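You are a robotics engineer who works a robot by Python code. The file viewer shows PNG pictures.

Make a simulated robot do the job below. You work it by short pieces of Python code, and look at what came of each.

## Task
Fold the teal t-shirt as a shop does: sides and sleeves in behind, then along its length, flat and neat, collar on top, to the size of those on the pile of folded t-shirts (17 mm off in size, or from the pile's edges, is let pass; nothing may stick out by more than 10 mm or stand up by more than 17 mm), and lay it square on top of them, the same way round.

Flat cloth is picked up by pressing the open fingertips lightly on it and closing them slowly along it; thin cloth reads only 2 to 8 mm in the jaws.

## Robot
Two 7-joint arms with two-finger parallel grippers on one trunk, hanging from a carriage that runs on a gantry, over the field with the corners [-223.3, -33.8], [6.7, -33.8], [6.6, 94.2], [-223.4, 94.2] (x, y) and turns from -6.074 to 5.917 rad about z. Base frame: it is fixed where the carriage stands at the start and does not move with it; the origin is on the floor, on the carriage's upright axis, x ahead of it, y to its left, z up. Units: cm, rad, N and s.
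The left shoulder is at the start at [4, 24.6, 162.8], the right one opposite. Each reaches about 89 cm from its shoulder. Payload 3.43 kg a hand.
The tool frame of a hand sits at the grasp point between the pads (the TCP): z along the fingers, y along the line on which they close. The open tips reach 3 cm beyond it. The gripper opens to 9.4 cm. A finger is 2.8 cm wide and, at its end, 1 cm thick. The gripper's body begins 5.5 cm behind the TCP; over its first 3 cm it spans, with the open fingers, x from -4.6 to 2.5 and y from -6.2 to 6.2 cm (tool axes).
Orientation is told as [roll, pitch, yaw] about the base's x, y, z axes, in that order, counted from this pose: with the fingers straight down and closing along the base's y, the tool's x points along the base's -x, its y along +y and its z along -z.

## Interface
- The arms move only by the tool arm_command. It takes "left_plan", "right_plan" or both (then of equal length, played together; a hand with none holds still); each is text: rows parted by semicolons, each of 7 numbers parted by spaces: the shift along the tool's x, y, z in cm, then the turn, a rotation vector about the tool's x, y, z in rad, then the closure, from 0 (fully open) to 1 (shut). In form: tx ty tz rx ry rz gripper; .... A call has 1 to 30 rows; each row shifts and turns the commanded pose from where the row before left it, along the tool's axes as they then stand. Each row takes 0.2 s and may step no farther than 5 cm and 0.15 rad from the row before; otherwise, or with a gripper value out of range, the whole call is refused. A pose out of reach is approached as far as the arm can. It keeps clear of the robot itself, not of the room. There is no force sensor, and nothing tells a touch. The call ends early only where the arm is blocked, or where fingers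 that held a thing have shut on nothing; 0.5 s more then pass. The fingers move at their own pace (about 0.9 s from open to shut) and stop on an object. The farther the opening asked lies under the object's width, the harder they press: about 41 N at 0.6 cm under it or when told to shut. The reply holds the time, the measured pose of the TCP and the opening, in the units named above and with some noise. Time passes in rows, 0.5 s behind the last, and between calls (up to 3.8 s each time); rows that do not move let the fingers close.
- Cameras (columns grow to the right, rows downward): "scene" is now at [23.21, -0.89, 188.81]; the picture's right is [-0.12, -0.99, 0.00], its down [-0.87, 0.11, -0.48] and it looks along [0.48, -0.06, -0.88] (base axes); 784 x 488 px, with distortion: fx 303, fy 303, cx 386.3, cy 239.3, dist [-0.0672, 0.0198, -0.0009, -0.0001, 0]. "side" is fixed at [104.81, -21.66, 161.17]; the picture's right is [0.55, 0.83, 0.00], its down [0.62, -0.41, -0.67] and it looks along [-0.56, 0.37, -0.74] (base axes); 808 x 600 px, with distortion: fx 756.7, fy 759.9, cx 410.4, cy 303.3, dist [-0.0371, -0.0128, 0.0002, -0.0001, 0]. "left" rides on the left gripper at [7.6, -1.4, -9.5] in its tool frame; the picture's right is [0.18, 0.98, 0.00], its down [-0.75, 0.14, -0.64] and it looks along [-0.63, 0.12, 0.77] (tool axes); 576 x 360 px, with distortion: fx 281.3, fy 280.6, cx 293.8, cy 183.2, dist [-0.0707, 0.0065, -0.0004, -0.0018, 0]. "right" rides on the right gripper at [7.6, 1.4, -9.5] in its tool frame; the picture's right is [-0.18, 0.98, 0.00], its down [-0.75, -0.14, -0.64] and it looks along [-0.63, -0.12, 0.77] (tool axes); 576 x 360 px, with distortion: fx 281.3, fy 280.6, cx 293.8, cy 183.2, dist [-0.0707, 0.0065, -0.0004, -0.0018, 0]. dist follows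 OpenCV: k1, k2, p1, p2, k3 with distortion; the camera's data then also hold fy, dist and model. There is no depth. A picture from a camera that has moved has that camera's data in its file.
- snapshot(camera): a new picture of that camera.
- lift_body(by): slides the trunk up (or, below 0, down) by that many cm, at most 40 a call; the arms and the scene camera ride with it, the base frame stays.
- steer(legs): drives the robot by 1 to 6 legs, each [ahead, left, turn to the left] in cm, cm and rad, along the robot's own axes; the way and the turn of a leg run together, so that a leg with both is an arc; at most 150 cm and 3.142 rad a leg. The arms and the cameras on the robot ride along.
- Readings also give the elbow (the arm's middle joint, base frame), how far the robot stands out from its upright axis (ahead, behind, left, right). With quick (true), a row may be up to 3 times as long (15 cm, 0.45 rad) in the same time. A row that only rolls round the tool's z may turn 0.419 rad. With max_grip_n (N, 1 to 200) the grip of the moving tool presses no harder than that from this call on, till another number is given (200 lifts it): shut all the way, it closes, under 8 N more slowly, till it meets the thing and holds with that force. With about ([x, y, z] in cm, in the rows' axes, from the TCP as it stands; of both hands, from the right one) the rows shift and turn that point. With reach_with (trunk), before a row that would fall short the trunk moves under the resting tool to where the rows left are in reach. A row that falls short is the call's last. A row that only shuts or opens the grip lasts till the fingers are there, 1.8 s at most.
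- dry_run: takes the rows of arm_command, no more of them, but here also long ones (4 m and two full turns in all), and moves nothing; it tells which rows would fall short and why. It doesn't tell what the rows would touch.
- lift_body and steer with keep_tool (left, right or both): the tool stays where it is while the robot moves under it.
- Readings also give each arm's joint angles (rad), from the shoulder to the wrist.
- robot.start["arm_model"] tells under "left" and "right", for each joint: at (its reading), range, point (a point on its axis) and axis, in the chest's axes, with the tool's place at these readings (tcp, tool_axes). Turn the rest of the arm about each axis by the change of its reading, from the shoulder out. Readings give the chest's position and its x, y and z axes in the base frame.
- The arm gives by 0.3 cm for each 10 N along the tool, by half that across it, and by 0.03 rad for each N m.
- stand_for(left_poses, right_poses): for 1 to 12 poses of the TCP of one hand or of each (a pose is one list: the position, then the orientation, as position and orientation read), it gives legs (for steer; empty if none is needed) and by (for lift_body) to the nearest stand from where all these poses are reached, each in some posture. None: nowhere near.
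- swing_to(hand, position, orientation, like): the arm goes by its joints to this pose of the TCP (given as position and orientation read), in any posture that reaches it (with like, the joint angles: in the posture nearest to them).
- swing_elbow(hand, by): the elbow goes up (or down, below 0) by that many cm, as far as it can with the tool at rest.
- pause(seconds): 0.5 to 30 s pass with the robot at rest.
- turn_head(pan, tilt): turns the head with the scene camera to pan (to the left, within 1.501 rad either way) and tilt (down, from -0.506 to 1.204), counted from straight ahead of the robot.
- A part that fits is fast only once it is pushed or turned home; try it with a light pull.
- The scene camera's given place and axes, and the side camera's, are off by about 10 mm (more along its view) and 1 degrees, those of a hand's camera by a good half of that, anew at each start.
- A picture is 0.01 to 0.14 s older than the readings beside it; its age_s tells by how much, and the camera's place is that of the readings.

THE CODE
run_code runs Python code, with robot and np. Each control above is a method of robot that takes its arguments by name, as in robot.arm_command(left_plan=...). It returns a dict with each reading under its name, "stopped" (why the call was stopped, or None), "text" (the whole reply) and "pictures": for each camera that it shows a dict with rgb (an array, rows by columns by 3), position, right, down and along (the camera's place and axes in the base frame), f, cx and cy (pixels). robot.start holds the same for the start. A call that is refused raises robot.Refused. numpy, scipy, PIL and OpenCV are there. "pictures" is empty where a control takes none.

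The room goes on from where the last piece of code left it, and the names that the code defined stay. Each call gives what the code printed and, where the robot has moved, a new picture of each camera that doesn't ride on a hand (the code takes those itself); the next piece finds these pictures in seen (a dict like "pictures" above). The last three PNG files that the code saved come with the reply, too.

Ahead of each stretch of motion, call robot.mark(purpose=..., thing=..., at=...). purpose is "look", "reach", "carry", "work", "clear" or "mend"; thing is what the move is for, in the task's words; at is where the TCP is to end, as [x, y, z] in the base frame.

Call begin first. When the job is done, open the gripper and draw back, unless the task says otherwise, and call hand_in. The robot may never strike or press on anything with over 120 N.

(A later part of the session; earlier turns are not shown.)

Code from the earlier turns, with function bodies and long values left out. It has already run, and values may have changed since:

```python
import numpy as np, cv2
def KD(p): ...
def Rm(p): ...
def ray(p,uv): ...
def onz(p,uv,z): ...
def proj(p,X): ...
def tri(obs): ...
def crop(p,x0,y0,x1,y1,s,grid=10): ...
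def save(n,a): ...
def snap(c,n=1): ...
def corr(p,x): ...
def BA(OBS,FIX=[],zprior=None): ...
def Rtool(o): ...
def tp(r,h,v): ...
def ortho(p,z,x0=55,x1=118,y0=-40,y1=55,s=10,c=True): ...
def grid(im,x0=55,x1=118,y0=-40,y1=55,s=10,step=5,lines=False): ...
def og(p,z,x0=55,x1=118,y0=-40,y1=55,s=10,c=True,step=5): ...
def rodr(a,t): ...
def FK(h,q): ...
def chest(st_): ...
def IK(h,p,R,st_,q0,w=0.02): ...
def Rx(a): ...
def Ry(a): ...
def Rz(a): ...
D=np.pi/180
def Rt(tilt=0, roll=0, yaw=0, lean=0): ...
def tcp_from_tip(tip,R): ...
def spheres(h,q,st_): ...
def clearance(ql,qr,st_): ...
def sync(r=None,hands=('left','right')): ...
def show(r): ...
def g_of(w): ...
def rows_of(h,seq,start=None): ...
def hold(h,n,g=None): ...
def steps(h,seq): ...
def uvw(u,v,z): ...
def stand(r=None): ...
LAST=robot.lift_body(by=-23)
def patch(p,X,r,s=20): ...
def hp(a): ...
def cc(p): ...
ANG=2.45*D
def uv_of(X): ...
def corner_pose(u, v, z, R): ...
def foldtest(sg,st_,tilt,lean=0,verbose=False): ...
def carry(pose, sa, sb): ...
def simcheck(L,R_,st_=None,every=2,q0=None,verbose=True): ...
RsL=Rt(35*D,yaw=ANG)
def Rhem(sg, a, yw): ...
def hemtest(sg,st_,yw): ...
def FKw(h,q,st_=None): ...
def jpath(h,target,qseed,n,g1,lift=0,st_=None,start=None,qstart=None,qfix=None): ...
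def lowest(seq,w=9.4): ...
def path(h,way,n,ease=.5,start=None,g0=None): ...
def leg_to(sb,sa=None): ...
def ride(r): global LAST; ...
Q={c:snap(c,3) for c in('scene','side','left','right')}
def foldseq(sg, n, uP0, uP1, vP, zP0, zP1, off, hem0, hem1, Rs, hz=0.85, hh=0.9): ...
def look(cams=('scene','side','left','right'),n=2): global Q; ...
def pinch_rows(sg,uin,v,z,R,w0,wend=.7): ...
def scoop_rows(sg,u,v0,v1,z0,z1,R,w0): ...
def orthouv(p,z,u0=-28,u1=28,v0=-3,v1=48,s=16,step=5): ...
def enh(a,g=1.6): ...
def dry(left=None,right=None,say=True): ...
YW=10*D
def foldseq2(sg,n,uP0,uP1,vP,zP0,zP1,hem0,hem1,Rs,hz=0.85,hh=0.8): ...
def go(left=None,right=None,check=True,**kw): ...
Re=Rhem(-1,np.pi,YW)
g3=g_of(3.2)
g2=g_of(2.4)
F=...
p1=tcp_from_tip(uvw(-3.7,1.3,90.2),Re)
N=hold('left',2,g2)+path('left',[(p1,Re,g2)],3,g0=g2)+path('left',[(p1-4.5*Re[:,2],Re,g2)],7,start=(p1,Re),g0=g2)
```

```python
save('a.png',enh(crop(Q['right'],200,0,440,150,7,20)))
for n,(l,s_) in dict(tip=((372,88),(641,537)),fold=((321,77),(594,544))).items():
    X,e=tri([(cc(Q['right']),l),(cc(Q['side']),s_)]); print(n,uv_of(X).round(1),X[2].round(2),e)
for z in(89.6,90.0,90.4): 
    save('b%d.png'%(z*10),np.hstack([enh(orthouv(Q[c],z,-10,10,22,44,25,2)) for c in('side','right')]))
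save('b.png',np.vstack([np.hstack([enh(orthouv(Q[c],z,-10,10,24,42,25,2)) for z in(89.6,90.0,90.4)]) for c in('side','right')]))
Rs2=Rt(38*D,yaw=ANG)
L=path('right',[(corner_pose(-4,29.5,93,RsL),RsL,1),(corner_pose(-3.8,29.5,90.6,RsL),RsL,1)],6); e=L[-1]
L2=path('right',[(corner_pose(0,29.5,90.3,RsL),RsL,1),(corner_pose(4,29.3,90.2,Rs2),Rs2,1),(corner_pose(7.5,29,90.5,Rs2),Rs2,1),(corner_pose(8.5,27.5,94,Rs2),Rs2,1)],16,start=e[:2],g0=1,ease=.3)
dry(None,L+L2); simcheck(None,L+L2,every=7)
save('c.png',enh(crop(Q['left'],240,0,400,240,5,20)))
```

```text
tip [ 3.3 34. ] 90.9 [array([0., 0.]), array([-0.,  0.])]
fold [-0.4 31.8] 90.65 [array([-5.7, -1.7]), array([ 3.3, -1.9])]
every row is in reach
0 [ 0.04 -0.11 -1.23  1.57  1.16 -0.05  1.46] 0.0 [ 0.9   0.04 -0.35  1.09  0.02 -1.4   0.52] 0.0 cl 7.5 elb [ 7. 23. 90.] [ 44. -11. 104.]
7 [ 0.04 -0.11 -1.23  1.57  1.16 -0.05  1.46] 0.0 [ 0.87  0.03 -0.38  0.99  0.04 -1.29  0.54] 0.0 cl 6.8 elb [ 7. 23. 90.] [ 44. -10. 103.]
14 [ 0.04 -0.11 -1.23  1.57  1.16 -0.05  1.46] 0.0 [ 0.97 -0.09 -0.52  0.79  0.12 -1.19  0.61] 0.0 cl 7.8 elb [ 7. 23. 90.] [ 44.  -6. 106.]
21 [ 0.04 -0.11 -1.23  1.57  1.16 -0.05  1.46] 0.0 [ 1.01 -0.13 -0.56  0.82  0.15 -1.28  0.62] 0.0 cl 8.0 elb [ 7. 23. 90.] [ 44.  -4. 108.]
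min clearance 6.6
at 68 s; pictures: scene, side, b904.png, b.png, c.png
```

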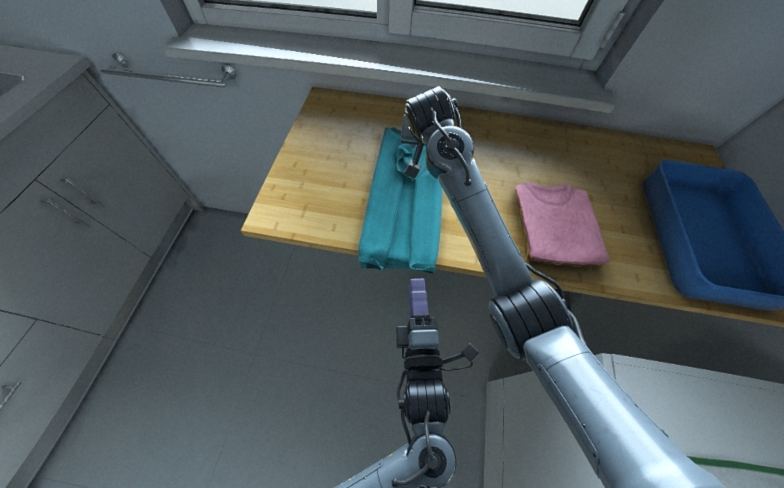

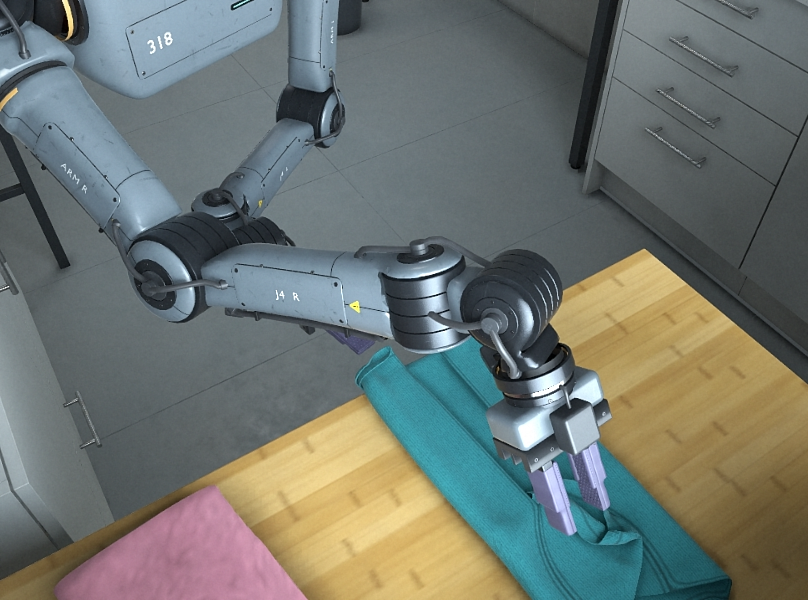

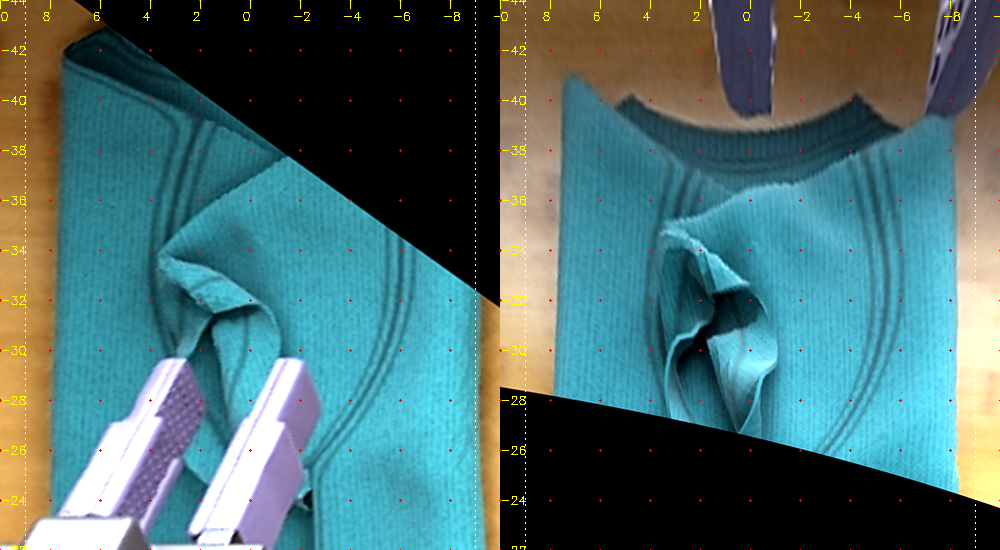

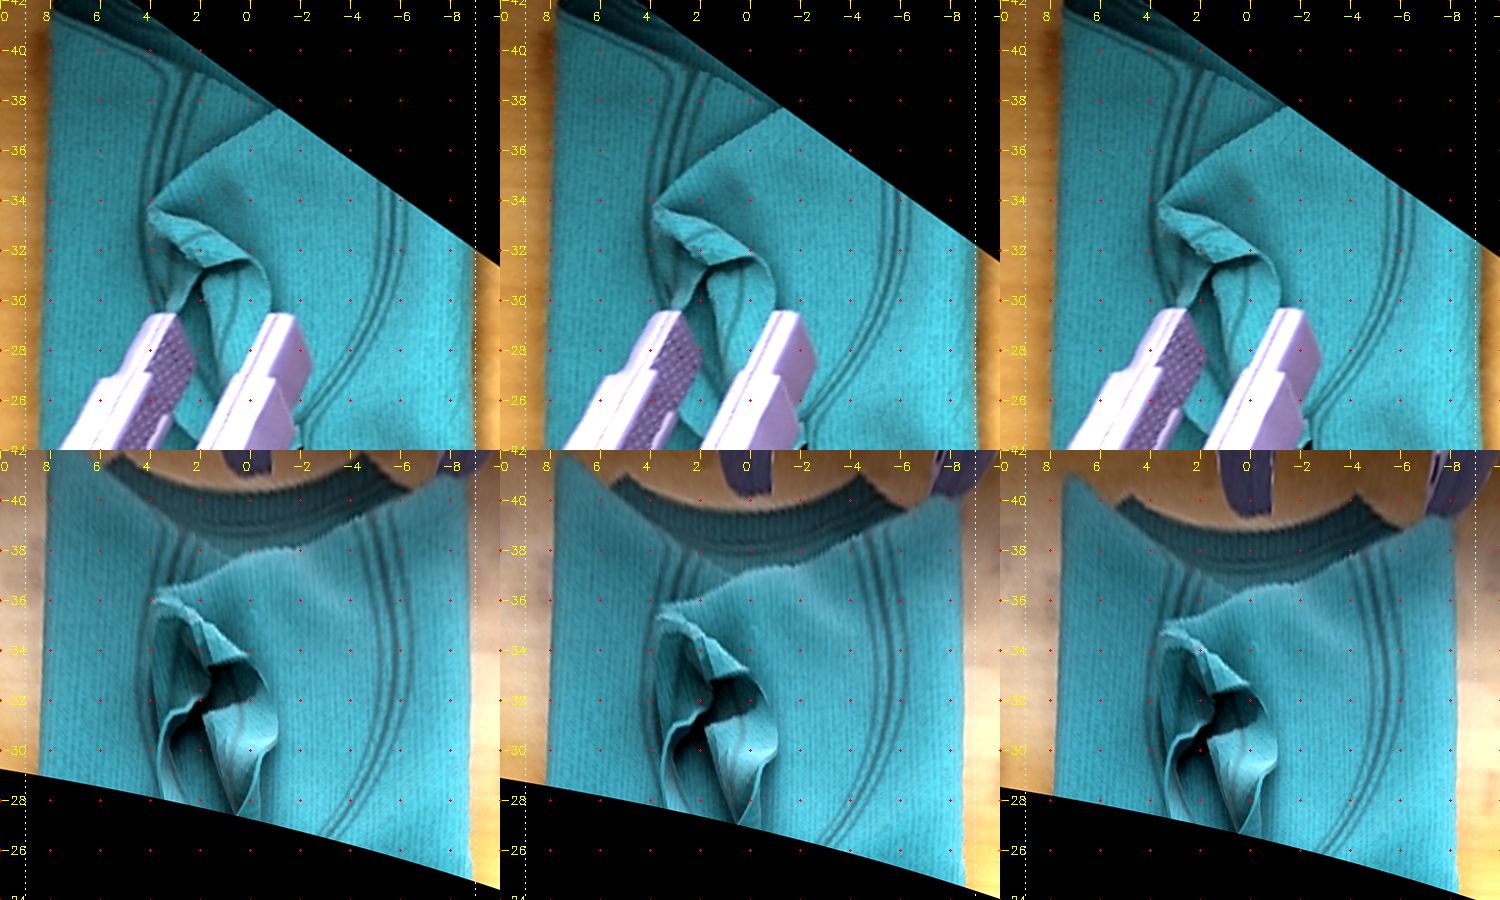

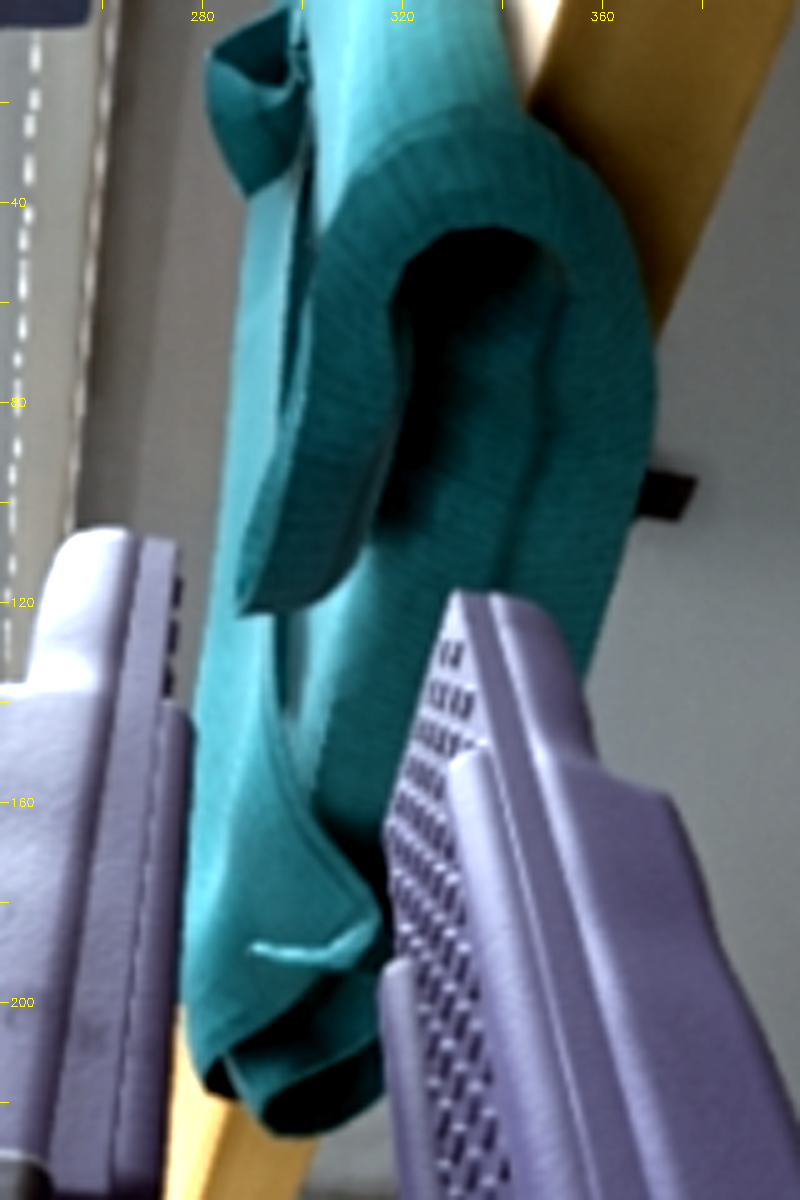

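```python
robot.mark(purpose='mend',thing='teal t-shirt, curled right sleeve',at=[float(x) for x in corner_pose(8.5,27.5,94,Rs2)])
L=path('right',[(corner_pose(-4,29.8,93,RsL),RsL,1),(corner_pose(-3.8,30,90.1,RsL),RsL,1)],6); e=L[-1]
L2=path('right',[(corner_pose(0,30,89.9,RsL),RsL,1),(corner_pose(4,29.8,89.85,Rs2),Rs2,1),(corner_pose(7.5,29.5,90.2,Rs2),Rs2,1),(corner_pose(8.5,27.5,94.5,Rs2),Rs2,1)],17,start=e[:2],g0=1,ease=.3)
go(None,L+L2)
look(n=3); save('b.png',np.hstack([enh(orthouv(Q[c],89.6,-12,12,18,46,22,2)) for c in('side','right','scene')])); save('c.png',enh(crop(Q['left'],240,0,400,240,5,20)))
```

```text
t 73.2 stopped None base [6.18, 3.55, 0.301] chest [6.34, 3.44, 122.96]
  left [50.07, 5.36, 90.18] [-1.576, -0.002, 1.787] w 2.39 q [0.038, -0.106, -1.236, 1.569, 1.155, -0.042, 1.466] elb [7.1, 22.6, 89.7]
  right [82.27, 20.28, 97.75] [0.0, -0.663, 0.042] w 0.0 q [1.018, -0.136, -0.555, 0.824, 0.178, -1.288, 0.595] elb [44.0, -4.2, 107.7]
  err right [0.05 0.02 0.02] 0.001
at 73 s; pictures: scene, side, a.png, b.png, c.png
```

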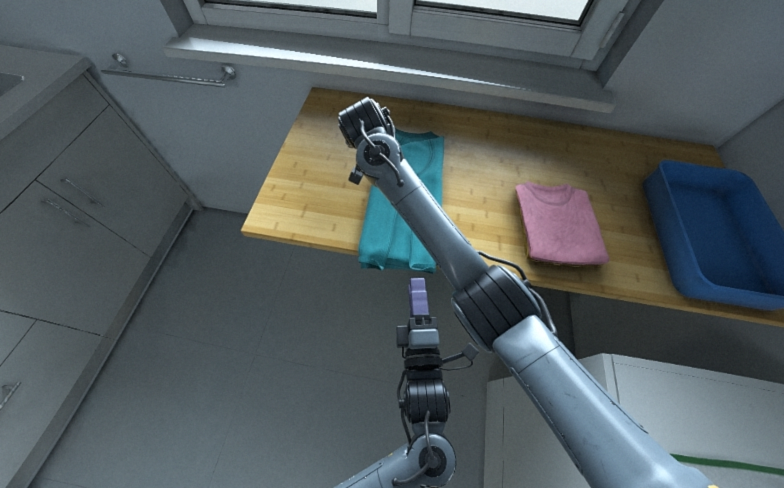

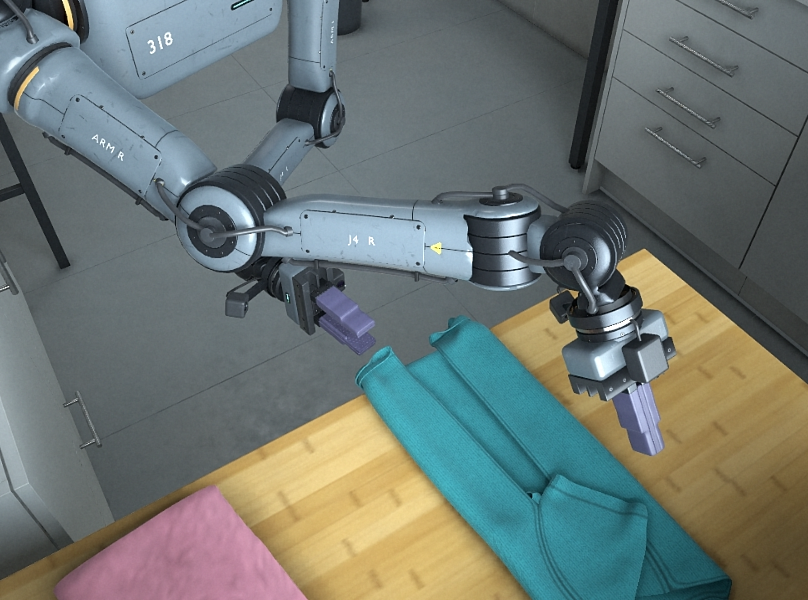

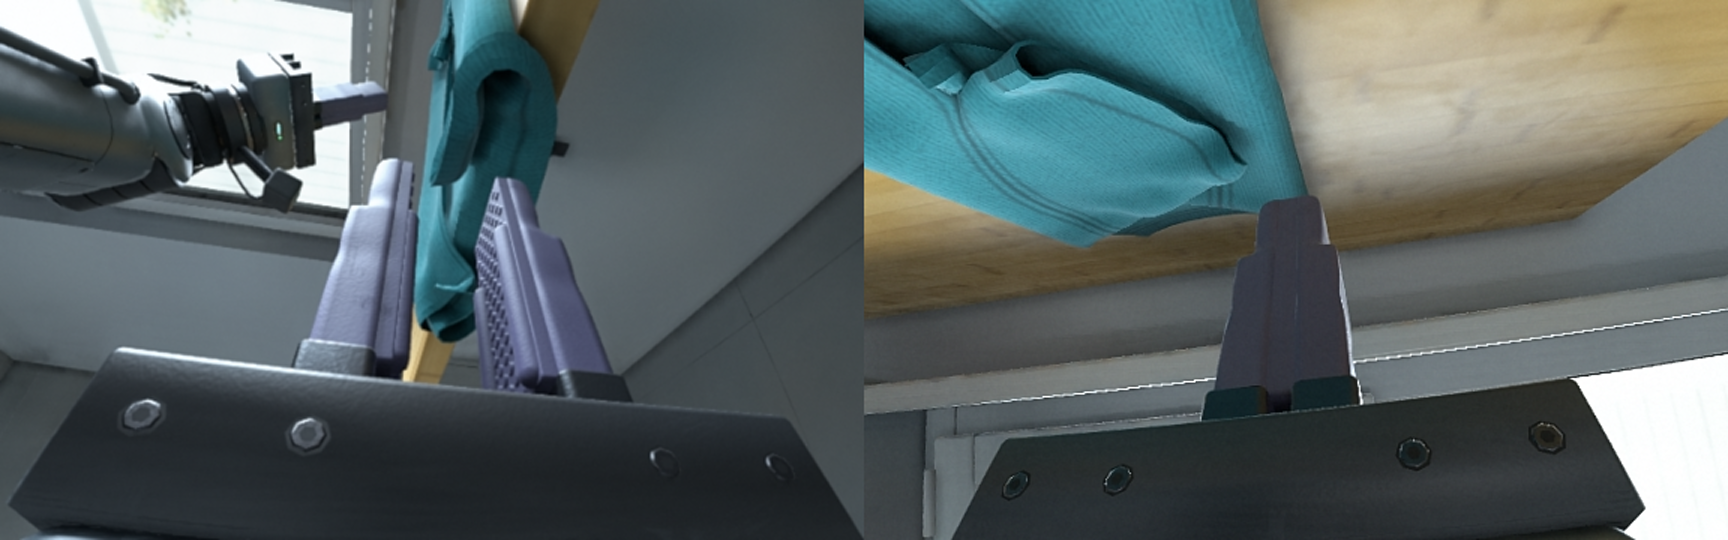

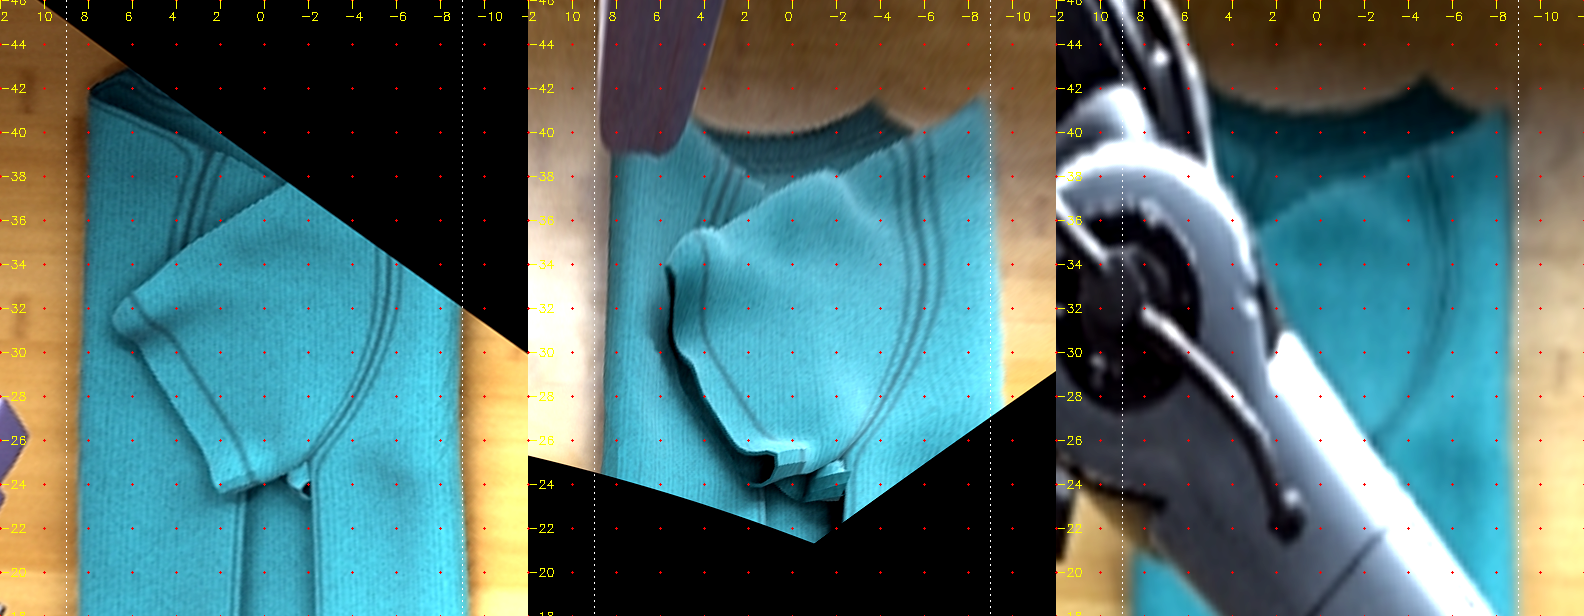

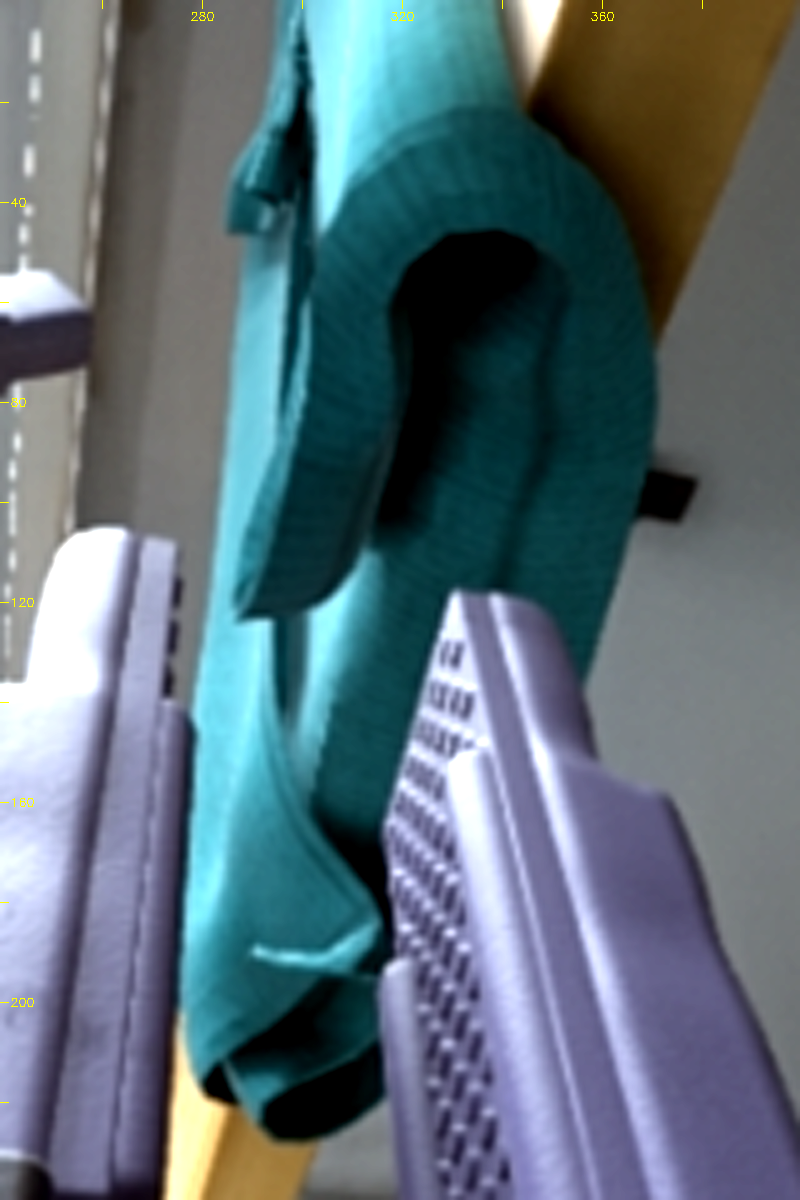

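```python
PSI=14*D
def Rpair(sg,phi,yaw=None,psi=None):
    # level hand (camera outward, angled inward by psi), then pitched down by phi about the cross axis
    return Rz(ANG if yaw is None else yaw)@Ry(phi)@Rt(90*D,roll=sg*90*D,yaw=-sg*(PSI if psi is None else psi))
UH={1:5.9,-1:-6.3}
def pair(v,z,phi,g=1,du=0): return [(tcp_from_tip(uvw(UH[sg]+du,v,z),Rpair(sg,phi*D)),Rpair(sg,phi*D),g) for sg in(1,-1)]
way=[(-3.5,88.8,0),(2.3,88.8,0),(-3,93,10),(-8,101,25),(-10,108,35),(-2,107,48),(4,103,62),(10,97,80),(16.8,91,98),(20,92,95)]
for z in(123,130,136):
    st_=(6.4,10.3,ANG,z); q={'left':np.array([.1,0,-.5,1.5,.3,0,1.5]),'right':np.array([.1,0,-.5,1.5,.3,0,-1.5])}
    print('z',z)
    for w in way:
        l,r_=pair(*w); q['left'],e1,p1=IK('left',l[0],l[1],st_,q['left']); q['right'],e2,p2=IK('right',r_[0],r_[1],st_,q['right'])
        print(' ',w,q['left'].round(2),round(e1,1),round(e2,1),round(clearance(q['left'],q['right'],st_),1),p2[3].round())
```

```text
z 123
  (-3.5, 88.8, 0) [ 0.2   0.52 -1.37  1.95  1.11 -0.22 -1.36] 0.0 0.0 7.6 [  3. -24.  91.]
  (2.3, 88.8, 0) [ 0.29  0.49 -1.31  1.84  1.   -0.28 -1.24] 0.0 0.0 7.6 [  8. -22.  90.]
  (-3, 93, 10) [ 0.23  0.53 -1.31  2.16  1.09 -0.54 -1.48] 0.0 0.0 7.6 [  4. -23.  91.]
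  (-8, 101, 25) [ 0.01  0.07 -1.05  2.48  1.44 -0.88 -2.41] 0.8 2.9 4.7 [ 19. -23.  91.]
  (-10, 108, 35) [-0.14 -0.37 -0.92  2.48  1.44 -0.84 -2.86] 7.0 6.1 1.8 [ 43. -27. 119.]
  (-2, 107, 48) [ 0.12 -0.37 -0.59  2.27  1.44 -1.22 -2.79] 9.8 0.0 6.8 [ 32. -23.  97.]
  (4, 103, 62) [ 0.44 -0.2  -0.33  2.03  0.08 -1.98 -1.32] 0.0 0.6 7.5 [27. -5. 94.]
  (10, 97, 80) [ 0.62 -0.32 -0.1   1.56 -0.   -1.98 -1.35] 0.6 1.5 7.2 [32. -4. 98.]
  (16.8, 91, 98) [ 1.03 -0.29  0.13  0.71  0.02 -1.84 -1.38] 0.0 0.0 7.6 [ 40.  -5. 108.]
  (20, 92, 95) [ 1.2  -0.27  0.17  0.44  0.01 -1.68 -1.38] 0.0 0.0 7.6 [ 42.  -6. 112.]
z 130
  (-3.5, 88.8, 0) [ 0.12  0.45 -1.32  1.71  1.05 -0.07 -1.23] 0.0 0.0 7.6 [  4. -23.  98.]
  (2.3, 88.8, 0) [ 0.21  0.42 -1.26  1.61  0.95 -0.11 -1.14] 0.0 0.0 7.6 [  8. -21.  97.]
  (-3, 93, 10) [ 0.15  0.51 -1.27  1.97  0.99 -0.39 -1.33] 0.0 0.0 7.6 [  4. -23.  98.]
  (-8, 101, 25) [ 0.08  0.4  -1.2   2.38  1.24 -0.82 -1.84] 0.0 0.0 7.6 [  3. -22.  98.]
  (-10, 108, 35) [-0.23 -0.37 -0.87  2.48  1.44 -0.87 -2.9 ] 2.5 4.5 -1.6 [ 8. -0. 99.]
  (-2, 107, 48) [ 0.04 -0.37 -0.57  2.24  1.44 -1.2  -2.81] 5.6 5.9 0.3 [15. -0. 99.]
  (4, 103, 62) [ 0.57  0.13 -0.78  1.93  1.17 -1.92 -1.89] 0.0 0.0 5.6 [ 30. -17. 102.]
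  (10, 97, 80) [ 0.66 -0.14 -0.47  1.39  1.04 -1.94 -2.08] 0.0 0.0 3.4 [ 33.  -9. 105.]
  (16.8, 91, 98) [ 1.09 -0.3   0.14  0.42  0.39 -1.6  -1.73] 0.0 0.0 7.6 [ 41.  -5. 116.]
  (20, 92, 95) [ 1.23 -0.23  0.19  0.18 -0.   -1.45 -1.4 ] 0.6 0.0 7.7 [ 44.  -7. 122.]
z 136
  (-3.5, 88.8, 0) [ 0.11  0.37 -1.32  1.47  1.05  0.04 -1.09] 0.0 0.0 7.6 [  5. -21. 103.]
  (2.3, 88.8, 0) [ 0.2   0.33 -1.27  1.36  0.96  0.02 -1.03] 0.0 0.0 7.6 [ 10. -20. 102.]
  (-3, 93, 10) [ 0.13  0.48 -1.29  1.78  0.97 -0.27 -1.2 ] 0.0 0.0 7.6 [  4. -23. 104.]
  (-8, 101, 25) [ 0.08  0.51 -1.26  2.24  1.09 -0.72 -1.54] 0.0 0.0 7.6 [  1. -23. 105.]
  (-10, 108, 35) [-0.11  0.04 -0.99  2.47  1.44 -0.96 -2.44] 0.0 1.4 5.2 [ 15. -23. 103.]
  (-2, 107, 48) [ 0.45  0.33 -1.07  2.21  1.31 -1.58 -1.79] 0.0 0.0 7.0 [ 24. -22. 105.]
  (4, 103, 62) [ 0.4   0.02 -0.69  1.85  1.23 -1.73 -2.11] 0.0 0.0 2.9 [ 27. -14. 106.]
  (10, 97, 80) [ 0.57 -0.24 -0.34  1.3   1.04 -1.74 -2.2 ] 0.0 0.0 1.8 [ 32.  -7. 110.]
  (16.8, 91, 98) [ 1.13 -0.23  0.18  0.18 -0.   -1.39 -1.41] 0.7 0.0 7.7 [ 43.  -7. 124.]
  (20, 92, 95) [ 1.15 -0.23  0.18  0.18 -0.   -1.34 -1.42] 2.0 1.4 8.2 [ 43.  -7. 125.]
at 73 s; pictures: none, as the robot has not moved
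```

```python
for z in(124,128):
    q={'left':np.array([.1,0,-.5,1.5,.3,0,1.5]),'right':np.array([.1,0,-.5,1.5,.3,0,-1.5])}
    print('z',z)
    for x,w in [(-8,(-3.5,88.8,0)),(-8,(2.3,88.8,0)),(-8,(-4,93.7,12)),(-8,(-10,100.7,25)),(-8,(-11.5,104.7,35)),(6.4,(2.9,104.7,35)),(6.4,(6,101,48)),(6.4,(9,97.5,62)),(6.4,(13,94,80)),(6.4,(16.8,91,95)),(6.4,(20,92,92))]:
        st_=(x,10.3+(x-6.4)*np.tan(ANG),ANG,z)
        l,r_=pair(*w); q['left'],e1,p1=IK('left',l[0],l[1],st_,q['left']); q['right'],e2,p2=IK('right',r_[0],r_[1],st_,q['right'])
        print(' ',w,q['left'].round(2),round(e1,1),q['right'].round(2),round(e2,1),round(clearance(q['left'],q['right'],st_),1),p2[3].round())
```

```text
z 124
  (-3.5, 88.8, 0) [ 0.41  0.42 -1.23  1.6   0.83 -0.28 -1.07] 0.0 [-0.02  0.15 -0.47  1.7   0.23 -0.07 -1.46] 0.0 7.6 [ -1. -18.  90.]
  (2.3, 88.8, 0) [ 0.5   0.35 -1.18  1.42  0.72 -0.25 -0.97] 0.0 [ 0.13  0.11 -0.45  1.52  0.19 -0.05 -1.42] 0.0 7.6 [  4. -17.  91.]
  (-4, 93.7, 12) [ 0.46  0.49 -1.14  1.86  0.67 -0.67 -1.06] 0.0 [ 0.    0.15 -0.44  1.93  0.19 -0.52 -1.44] 0.0 7.6 [  0. -18.  90.]
  (-10, 100.7, 25) [ 0.47  0.51 -1.03  2.2   0.58 -1.17 -1.1 ] 0.0 [ 0.03  0.14 -0.49  2.26  0.3  -1.09 -1.51] 0.0 7.6 [  1. -18.  90.]
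  (-11.5, 104.7, 35) [ 0.41  0.28 -0.79  2.27  0.55 -1.5  -1.34] 0.0 [ 0.21  0.12 -0.49  2.32  0.31 -1.49 -1.44] 0.0 7.6 [  7. -17.  91.]
  (2.9, 104.7, 35) [ 0.41  0.28 -0.79  2.27  0.55 -1.5  -1.34] 0.0 [ 0.21  0.12 -0.49  2.32  0.31 -1.49 -1.44] 0.0 7.6 [ 21. -16.  91.]
  (6, 101, 48) [ 0.37  0.01 -0.56  2.07  0.52 -1.64 -1.57] 0.0 [ 0.28 -0.07 -0.35  2.13  0.3  -1.65 -1.59] 0.0 7.6 [ 23. -10.  92.]
  (9, 97.5, 62) [ 0.46 -0.13 -0.41  1.82  0.5  -1.77 -1.66] 0.0 [ 0.41 -0.16 -0.25  1.87  0.3  -1.79 -1.63] 0.0 7.6 [27. -7. 95.]
  (13, 94, 80) [ 0.68 -0.24 -0.23  1.38  0.47 -1.88 -1.7 ] 0.0 [ 0.65 -0.22 -0.12  1.44  0.3  -1.9  -1.65] 0.0 7.6 [ 33.  -5. 100.]
  (16.8, 91, 95) [ 0.99 -0.3   0.01  0.76  0.36 -1.81 -1.67] 0.0 [ 0.95 -0.24  0.05  0.85  0.26 -1.86 -1.63] 0.0 7.6 [ 40.  -5. 107.]
  (20, 92, 92) [ 1.12 -0.3   0.1   0.56  0.3  -1.67 -1.64] 0.0 [ 1.06 -0.24  0.11  0.68  0.23 -1.74 -1.63] 0.0 7.6 [ 41.  -5. 111.]
z 128
  (-3.5, 88.8, 0) [ 0.4   0.38 -1.25  1.46  0.84 -0.19 -1.01] 0.0 [-0.01  0.13 -0.48  1.58  0.24  0.04 -1.44] 0.0 7.6 [ -1. -18.  94.]
  (2.3, 88.8, 0) [ 0.49  0.3  -1.2   1.28  0.74 -0.16 -0.92] 0.0 [ 0.14  0.09 -0.45  1.39  0.2   0.06 -1.41] 0.0 7.6 [  5. -16.  95.]
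  (-4, 93.7, 12) [ 0.44  0.47 -1.17  1.77  0.68 -0.58 -1.03] 0.0 [-0.02  0.15 -0.45  1.84  0.19 -0.41 -1.43] 0.0 7.6 [ -1. -18.  94.]
  (-10, 100.7, 25) [ 0.44  0.53 -1.09  2.14  0.61 -1.06 -1.07] 0.0 [-0.04  0.14 -0.46  2.2   0.25 -0.96 -1.48] 0.0 7.6 [ -1. -18.  94.]
  (-11.5, 104.7, 35) [ 0.3   0.29 -0.76  2.23  0.46 -1.38 -1.29] 0.0 [ 0.1   0.11 -0.47  2.29  0.27 -1.36 -1.45] 0.0 7.6 [  3. -17.  95.]
  (2.9, 104.7, 35) [ 0.3   0.29 -0.76  2.24  0.46 -1.38 -1.29] 0.0 [ 0.1   0.11 -0.47  2.29  0.27 -1.36 -1.45] 0.0 7.6 [ 18. -16.  95.]
  (6, 101, 48) [ 0.25 -0.02 -0.49  2.05  0.37 -1.52 -1.52] 0.0 [ 0.18 -0.1  -0.31  2.1   0.23 -1.53 -1.59] 0.0 7.6 [20. -9. 95.]
  (9, 97.5, 62) [ 0.37 -0.17 -0.34  1.79  0.35 -1.66 -1.6 ] 0.0 [ 0.34 -0.19 -0.21  1.84  0.23 -1.69 -1.62] 0.0 7.6 [25. -7. 98.]
  (13, 94, 80) [ 0.61 -0.27 -0.16  1.35  0.32 -1.78 -1.63] 0.0 [ 0.59 -0.24 -0.08  1.41  0.23 -1.82 -1.63] 0.0 7.6 [ 32.  -5. 103.]
  (16.8, 91, 95) [ 0.96 -0.3   0.07  0.7   0.24 -1.71 -1.59] 0.0 [ 0.92 -0.24  0.09  0.79  0.2  -1.77 -1.6 ] 0.0 7.6 [ 39.  -5. 111.]
  (20, 92, 92) [ 1.11 -0.28  0.14  0.47  0.18 -1.57 -1.55] 0.0 [ 1.05 -0.23  0.14  0.59  0.16 -1.64 -1.59] 0.0 7.6 [ 41.  -5. 114.]
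at 73 s; pictures: none, as the robot has not moved
```

```python
SB=(-8,9.7,ANG,123)
l,r_=pair(-4.5,88.9,0,g_of(7.8))
robot.mark(purpose='reach',thing='teal t-shirt, hem',at=[float(x) for x in l[0]])
ride(robot.steer(legs=[leg_to(SB)]))
L=path('left',[(np.array([41,10,90.]),Rt(90*D,roll=0,yaw=-12*D),g_of(5),.5),(l[0],l[1],l[2],1)],27,ease=.25)
R_=path('right',[(np.array([57,2,99.]),Rt(65*D,roll=-30*D,yaw=8*D),g_of(3),.38),(np.array([48.5,1.5,94.]),Rt(86*D,roll=-65*D,yaw=14*D),g_of(6),.72),(r_[0],r_[1],r_[2],1)],27,ease=.25)
print(steps('left',L),steps('right',R_)); simcheck(L,R_,every=5); dry(L,R_); print(lowest(R_))
```

```text
t 75.1 stopped None base [-7.8, 9.7, 0.042] chest [-7.84, 9.66, 122.95]
  left [34.92, 0.37, 90.25] [-1.571, -0.002, 1.531] w 2.39 q [0.037, -0.108, -1.236, 1.574, 1.157, -0.047, 1.461] elb [-2.4, 27.9, 89.7]
  right [69.89, 6.64, 97.77] [0.0, -0.663, -0.215] w 0.0 q [1.016, -0.136, -0.555, 0.824, 0.178, -1.286, 0.595] elb [26.6, -7.3, 107.7]
(np.float64(0.98), 0.145) (np.float64(1.68), 0.104)
0 [ 0.05 -0.08 -1.24  1.59  1.16 -0.06  1.39] 0.0 [ 0.96 -0.08 -0.59  0.96  0.17 -1.31  0.57] 0.0 cl 7.5 elb [-2. 29. 90.] [ 26.  -9. 106.]
5 [ 0.15  0.06 -1.29  1.65  1.15 -0.14  1.  ] 0.0 [ 0.75  0.18 -0.73  1.47  0.12 -1.29  0.45] 0.0 cl 8.5 elb [ 1. 34. 89.] [ 22. -18. 100.]
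10 [ 0.28  0.24 -1.35  1.73  1.11 -0.26  0.52] 0.0 [ 0.64  0.51 -0.9   1.83  0.12 -1.06  0.3 ] 0.0 cl 8.9 elb [ 5. 40. 91.] [ 18. -28.  99.]
15 [ 0.42  0.38 -1.43  1.74  1.07 -0.37 -0.03] 0.0 [ 0.69  0.66 -1.4   1.94  0.87 -0.8  -0.36] 0.0 cl 4.1 elb [ 9. 45. 93.] [ 16. -32. 101.]
20 [ 0.55  0.45 -1.51  1.7   1.07 -0.42 -0.51] 0.0 [ 0.67  0.66 -1.54  1.83  1.   -0.54 -0.66] 0.0 cl 5.1 elb [11. 47. 96.] [ 16. -32. 101.]
25 [ 0.64  0.48 -1.58  1.64  1.05 -0.45 -0.87] 0.0 [ 0.68  0.6  -1.61  1.7   1.04 -0.45 -0.84] 0.0 cl 7.2 elb [13. 48. 98.] [ 16. -31. 100.]
26 [ 0.66  0.49 -1.59  1.63  1.05 -0.46 -0.93] 0.0 [ 0.68  0.59 -1.62  1.68  1.04 -0.44 -0.87] 0.0 cl 7.6 elb [14. 48. 98.] [ 17. -30. 100.]
min clearance 3.7
every row is in reach
[94.8, 95.0, 95.2, 95.4, 95.5, 95.6, 95.6, 95.6, 95.6, 95.6, 95.5, 97.3, 100.2, None, None, None, None, None, None, None, None, None, None, None, None, None, None]
at 75 s; pictures: scene, side
```

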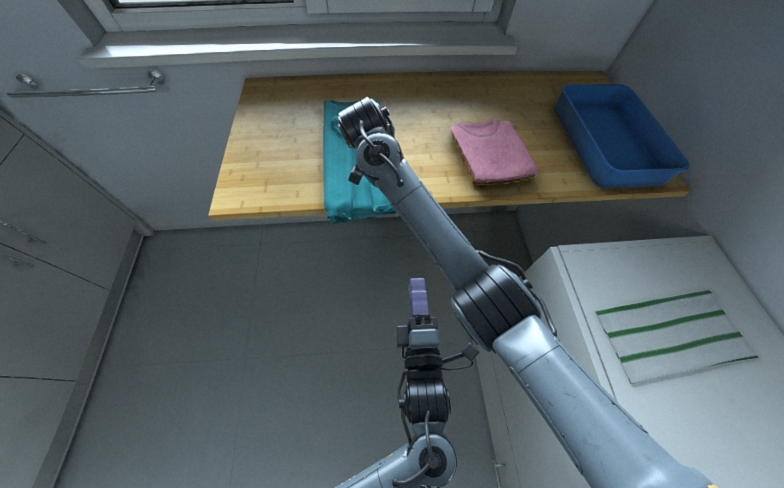

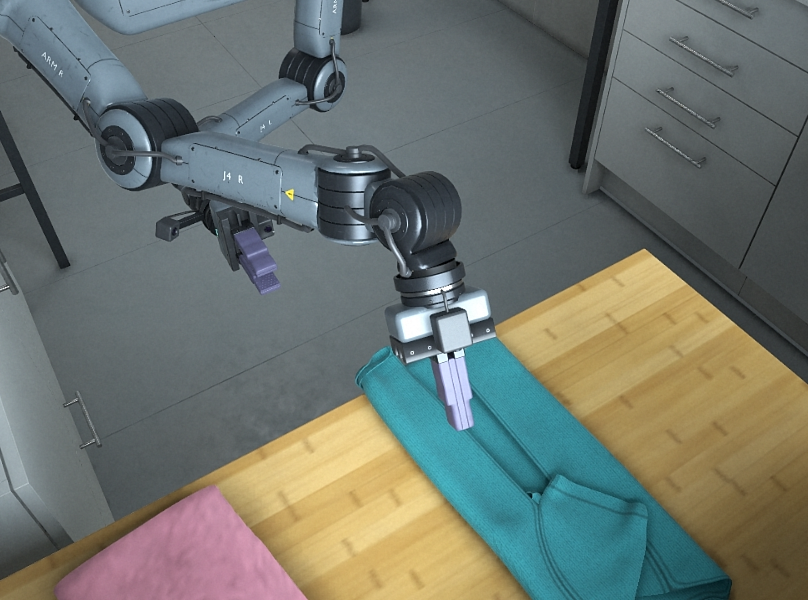

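```python
L=path('left',[(np.array([41,12,90.]),Rt(90*D,roll=0,yaw=-12*D),g_of(5),.5),(l[0],l[1],l[2],1)],27,ease=.25)
R_=path('right',[(np.array([58,2,99.]),Rt(68*D,roll=-30*D,yaw=18*D),g_of(3),.38),(np.array([49,1,94.]),Rt(88*D,roll=-65*D,yaw=24*D),g_of(6),.72),(r_[0],r_[1],r_[2],1)],27,ease=.25)
print(steps('left',L),steps('right',R_)); simcheck(L,R_,every=13)
go(L,R_)
look(n=4); save('b.png',np.hstack([orthouv(Q[c],89.2,-14,14,-5,47,18,2) for c in('side','scene')])); save('c.png',enh(crop(Q['side'],330,290,510,430,8,20)))
```

```text
(np.float64(1.06), 0.145) (np.float64(1.74), 0.12)
0 [ 0.05 -0.08 -1.24  1.59  1.16 -0.06  1.39] 0.0 [ 0.95 -0.08 -0.59  0.97  0.17 -1.3   0.56] 0.0 cl 7.6 elb [-2. 29. 90.] [ 26.  -9. 106.]
13 [ 0.36  0.39 -1.38  1.79  1.06 -0.34  0.21] 0.0 [ 0.44  0.61 -0.86  1.93  0.25 -0.69 -0.11] 0.0 cl 7.6 elb [ 7. 45. 93.] [ 12. -32.  98.]
26 [ 0.65  0.49 -1.58  1.63  1.04 -0.45 -0.94] 0.0 [ 0.35  0.53 -1.15  1.72  0.78 -0.27 -1.07] 0.0 cl 7.6 elb [14. 48. 98.] [ 10. -29.  95.]
min clearance 6.8
t 81.3 stopped None base [-7.82, 9.71, 0.042] chest [-7.89, 9.7, 122.99]
  left [48.13, 17.01, 88.92] [1.571, -0.003, -1.777] w 7.8 q [0.637, 0.489, -1.564, 1.635, 1.03, -0.44, -0.937] elb [13.2, 48.4, 97.8]
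  right [48.67, 3.4, 88.88] [-1.574, 0.002, 1.857] w 7.9 q [0.368, 0.529, -1.18, 1.71, 0.803, -0.276, -1.063] elb [9.9, -28.8, 94.8]
  err left [-0.03  0.09  0.02] 0.006
  err right [-0.08  0.12 -0.02] 0.004
at 81 s; pictures: scene, side, a.png, b.png, c.png
```

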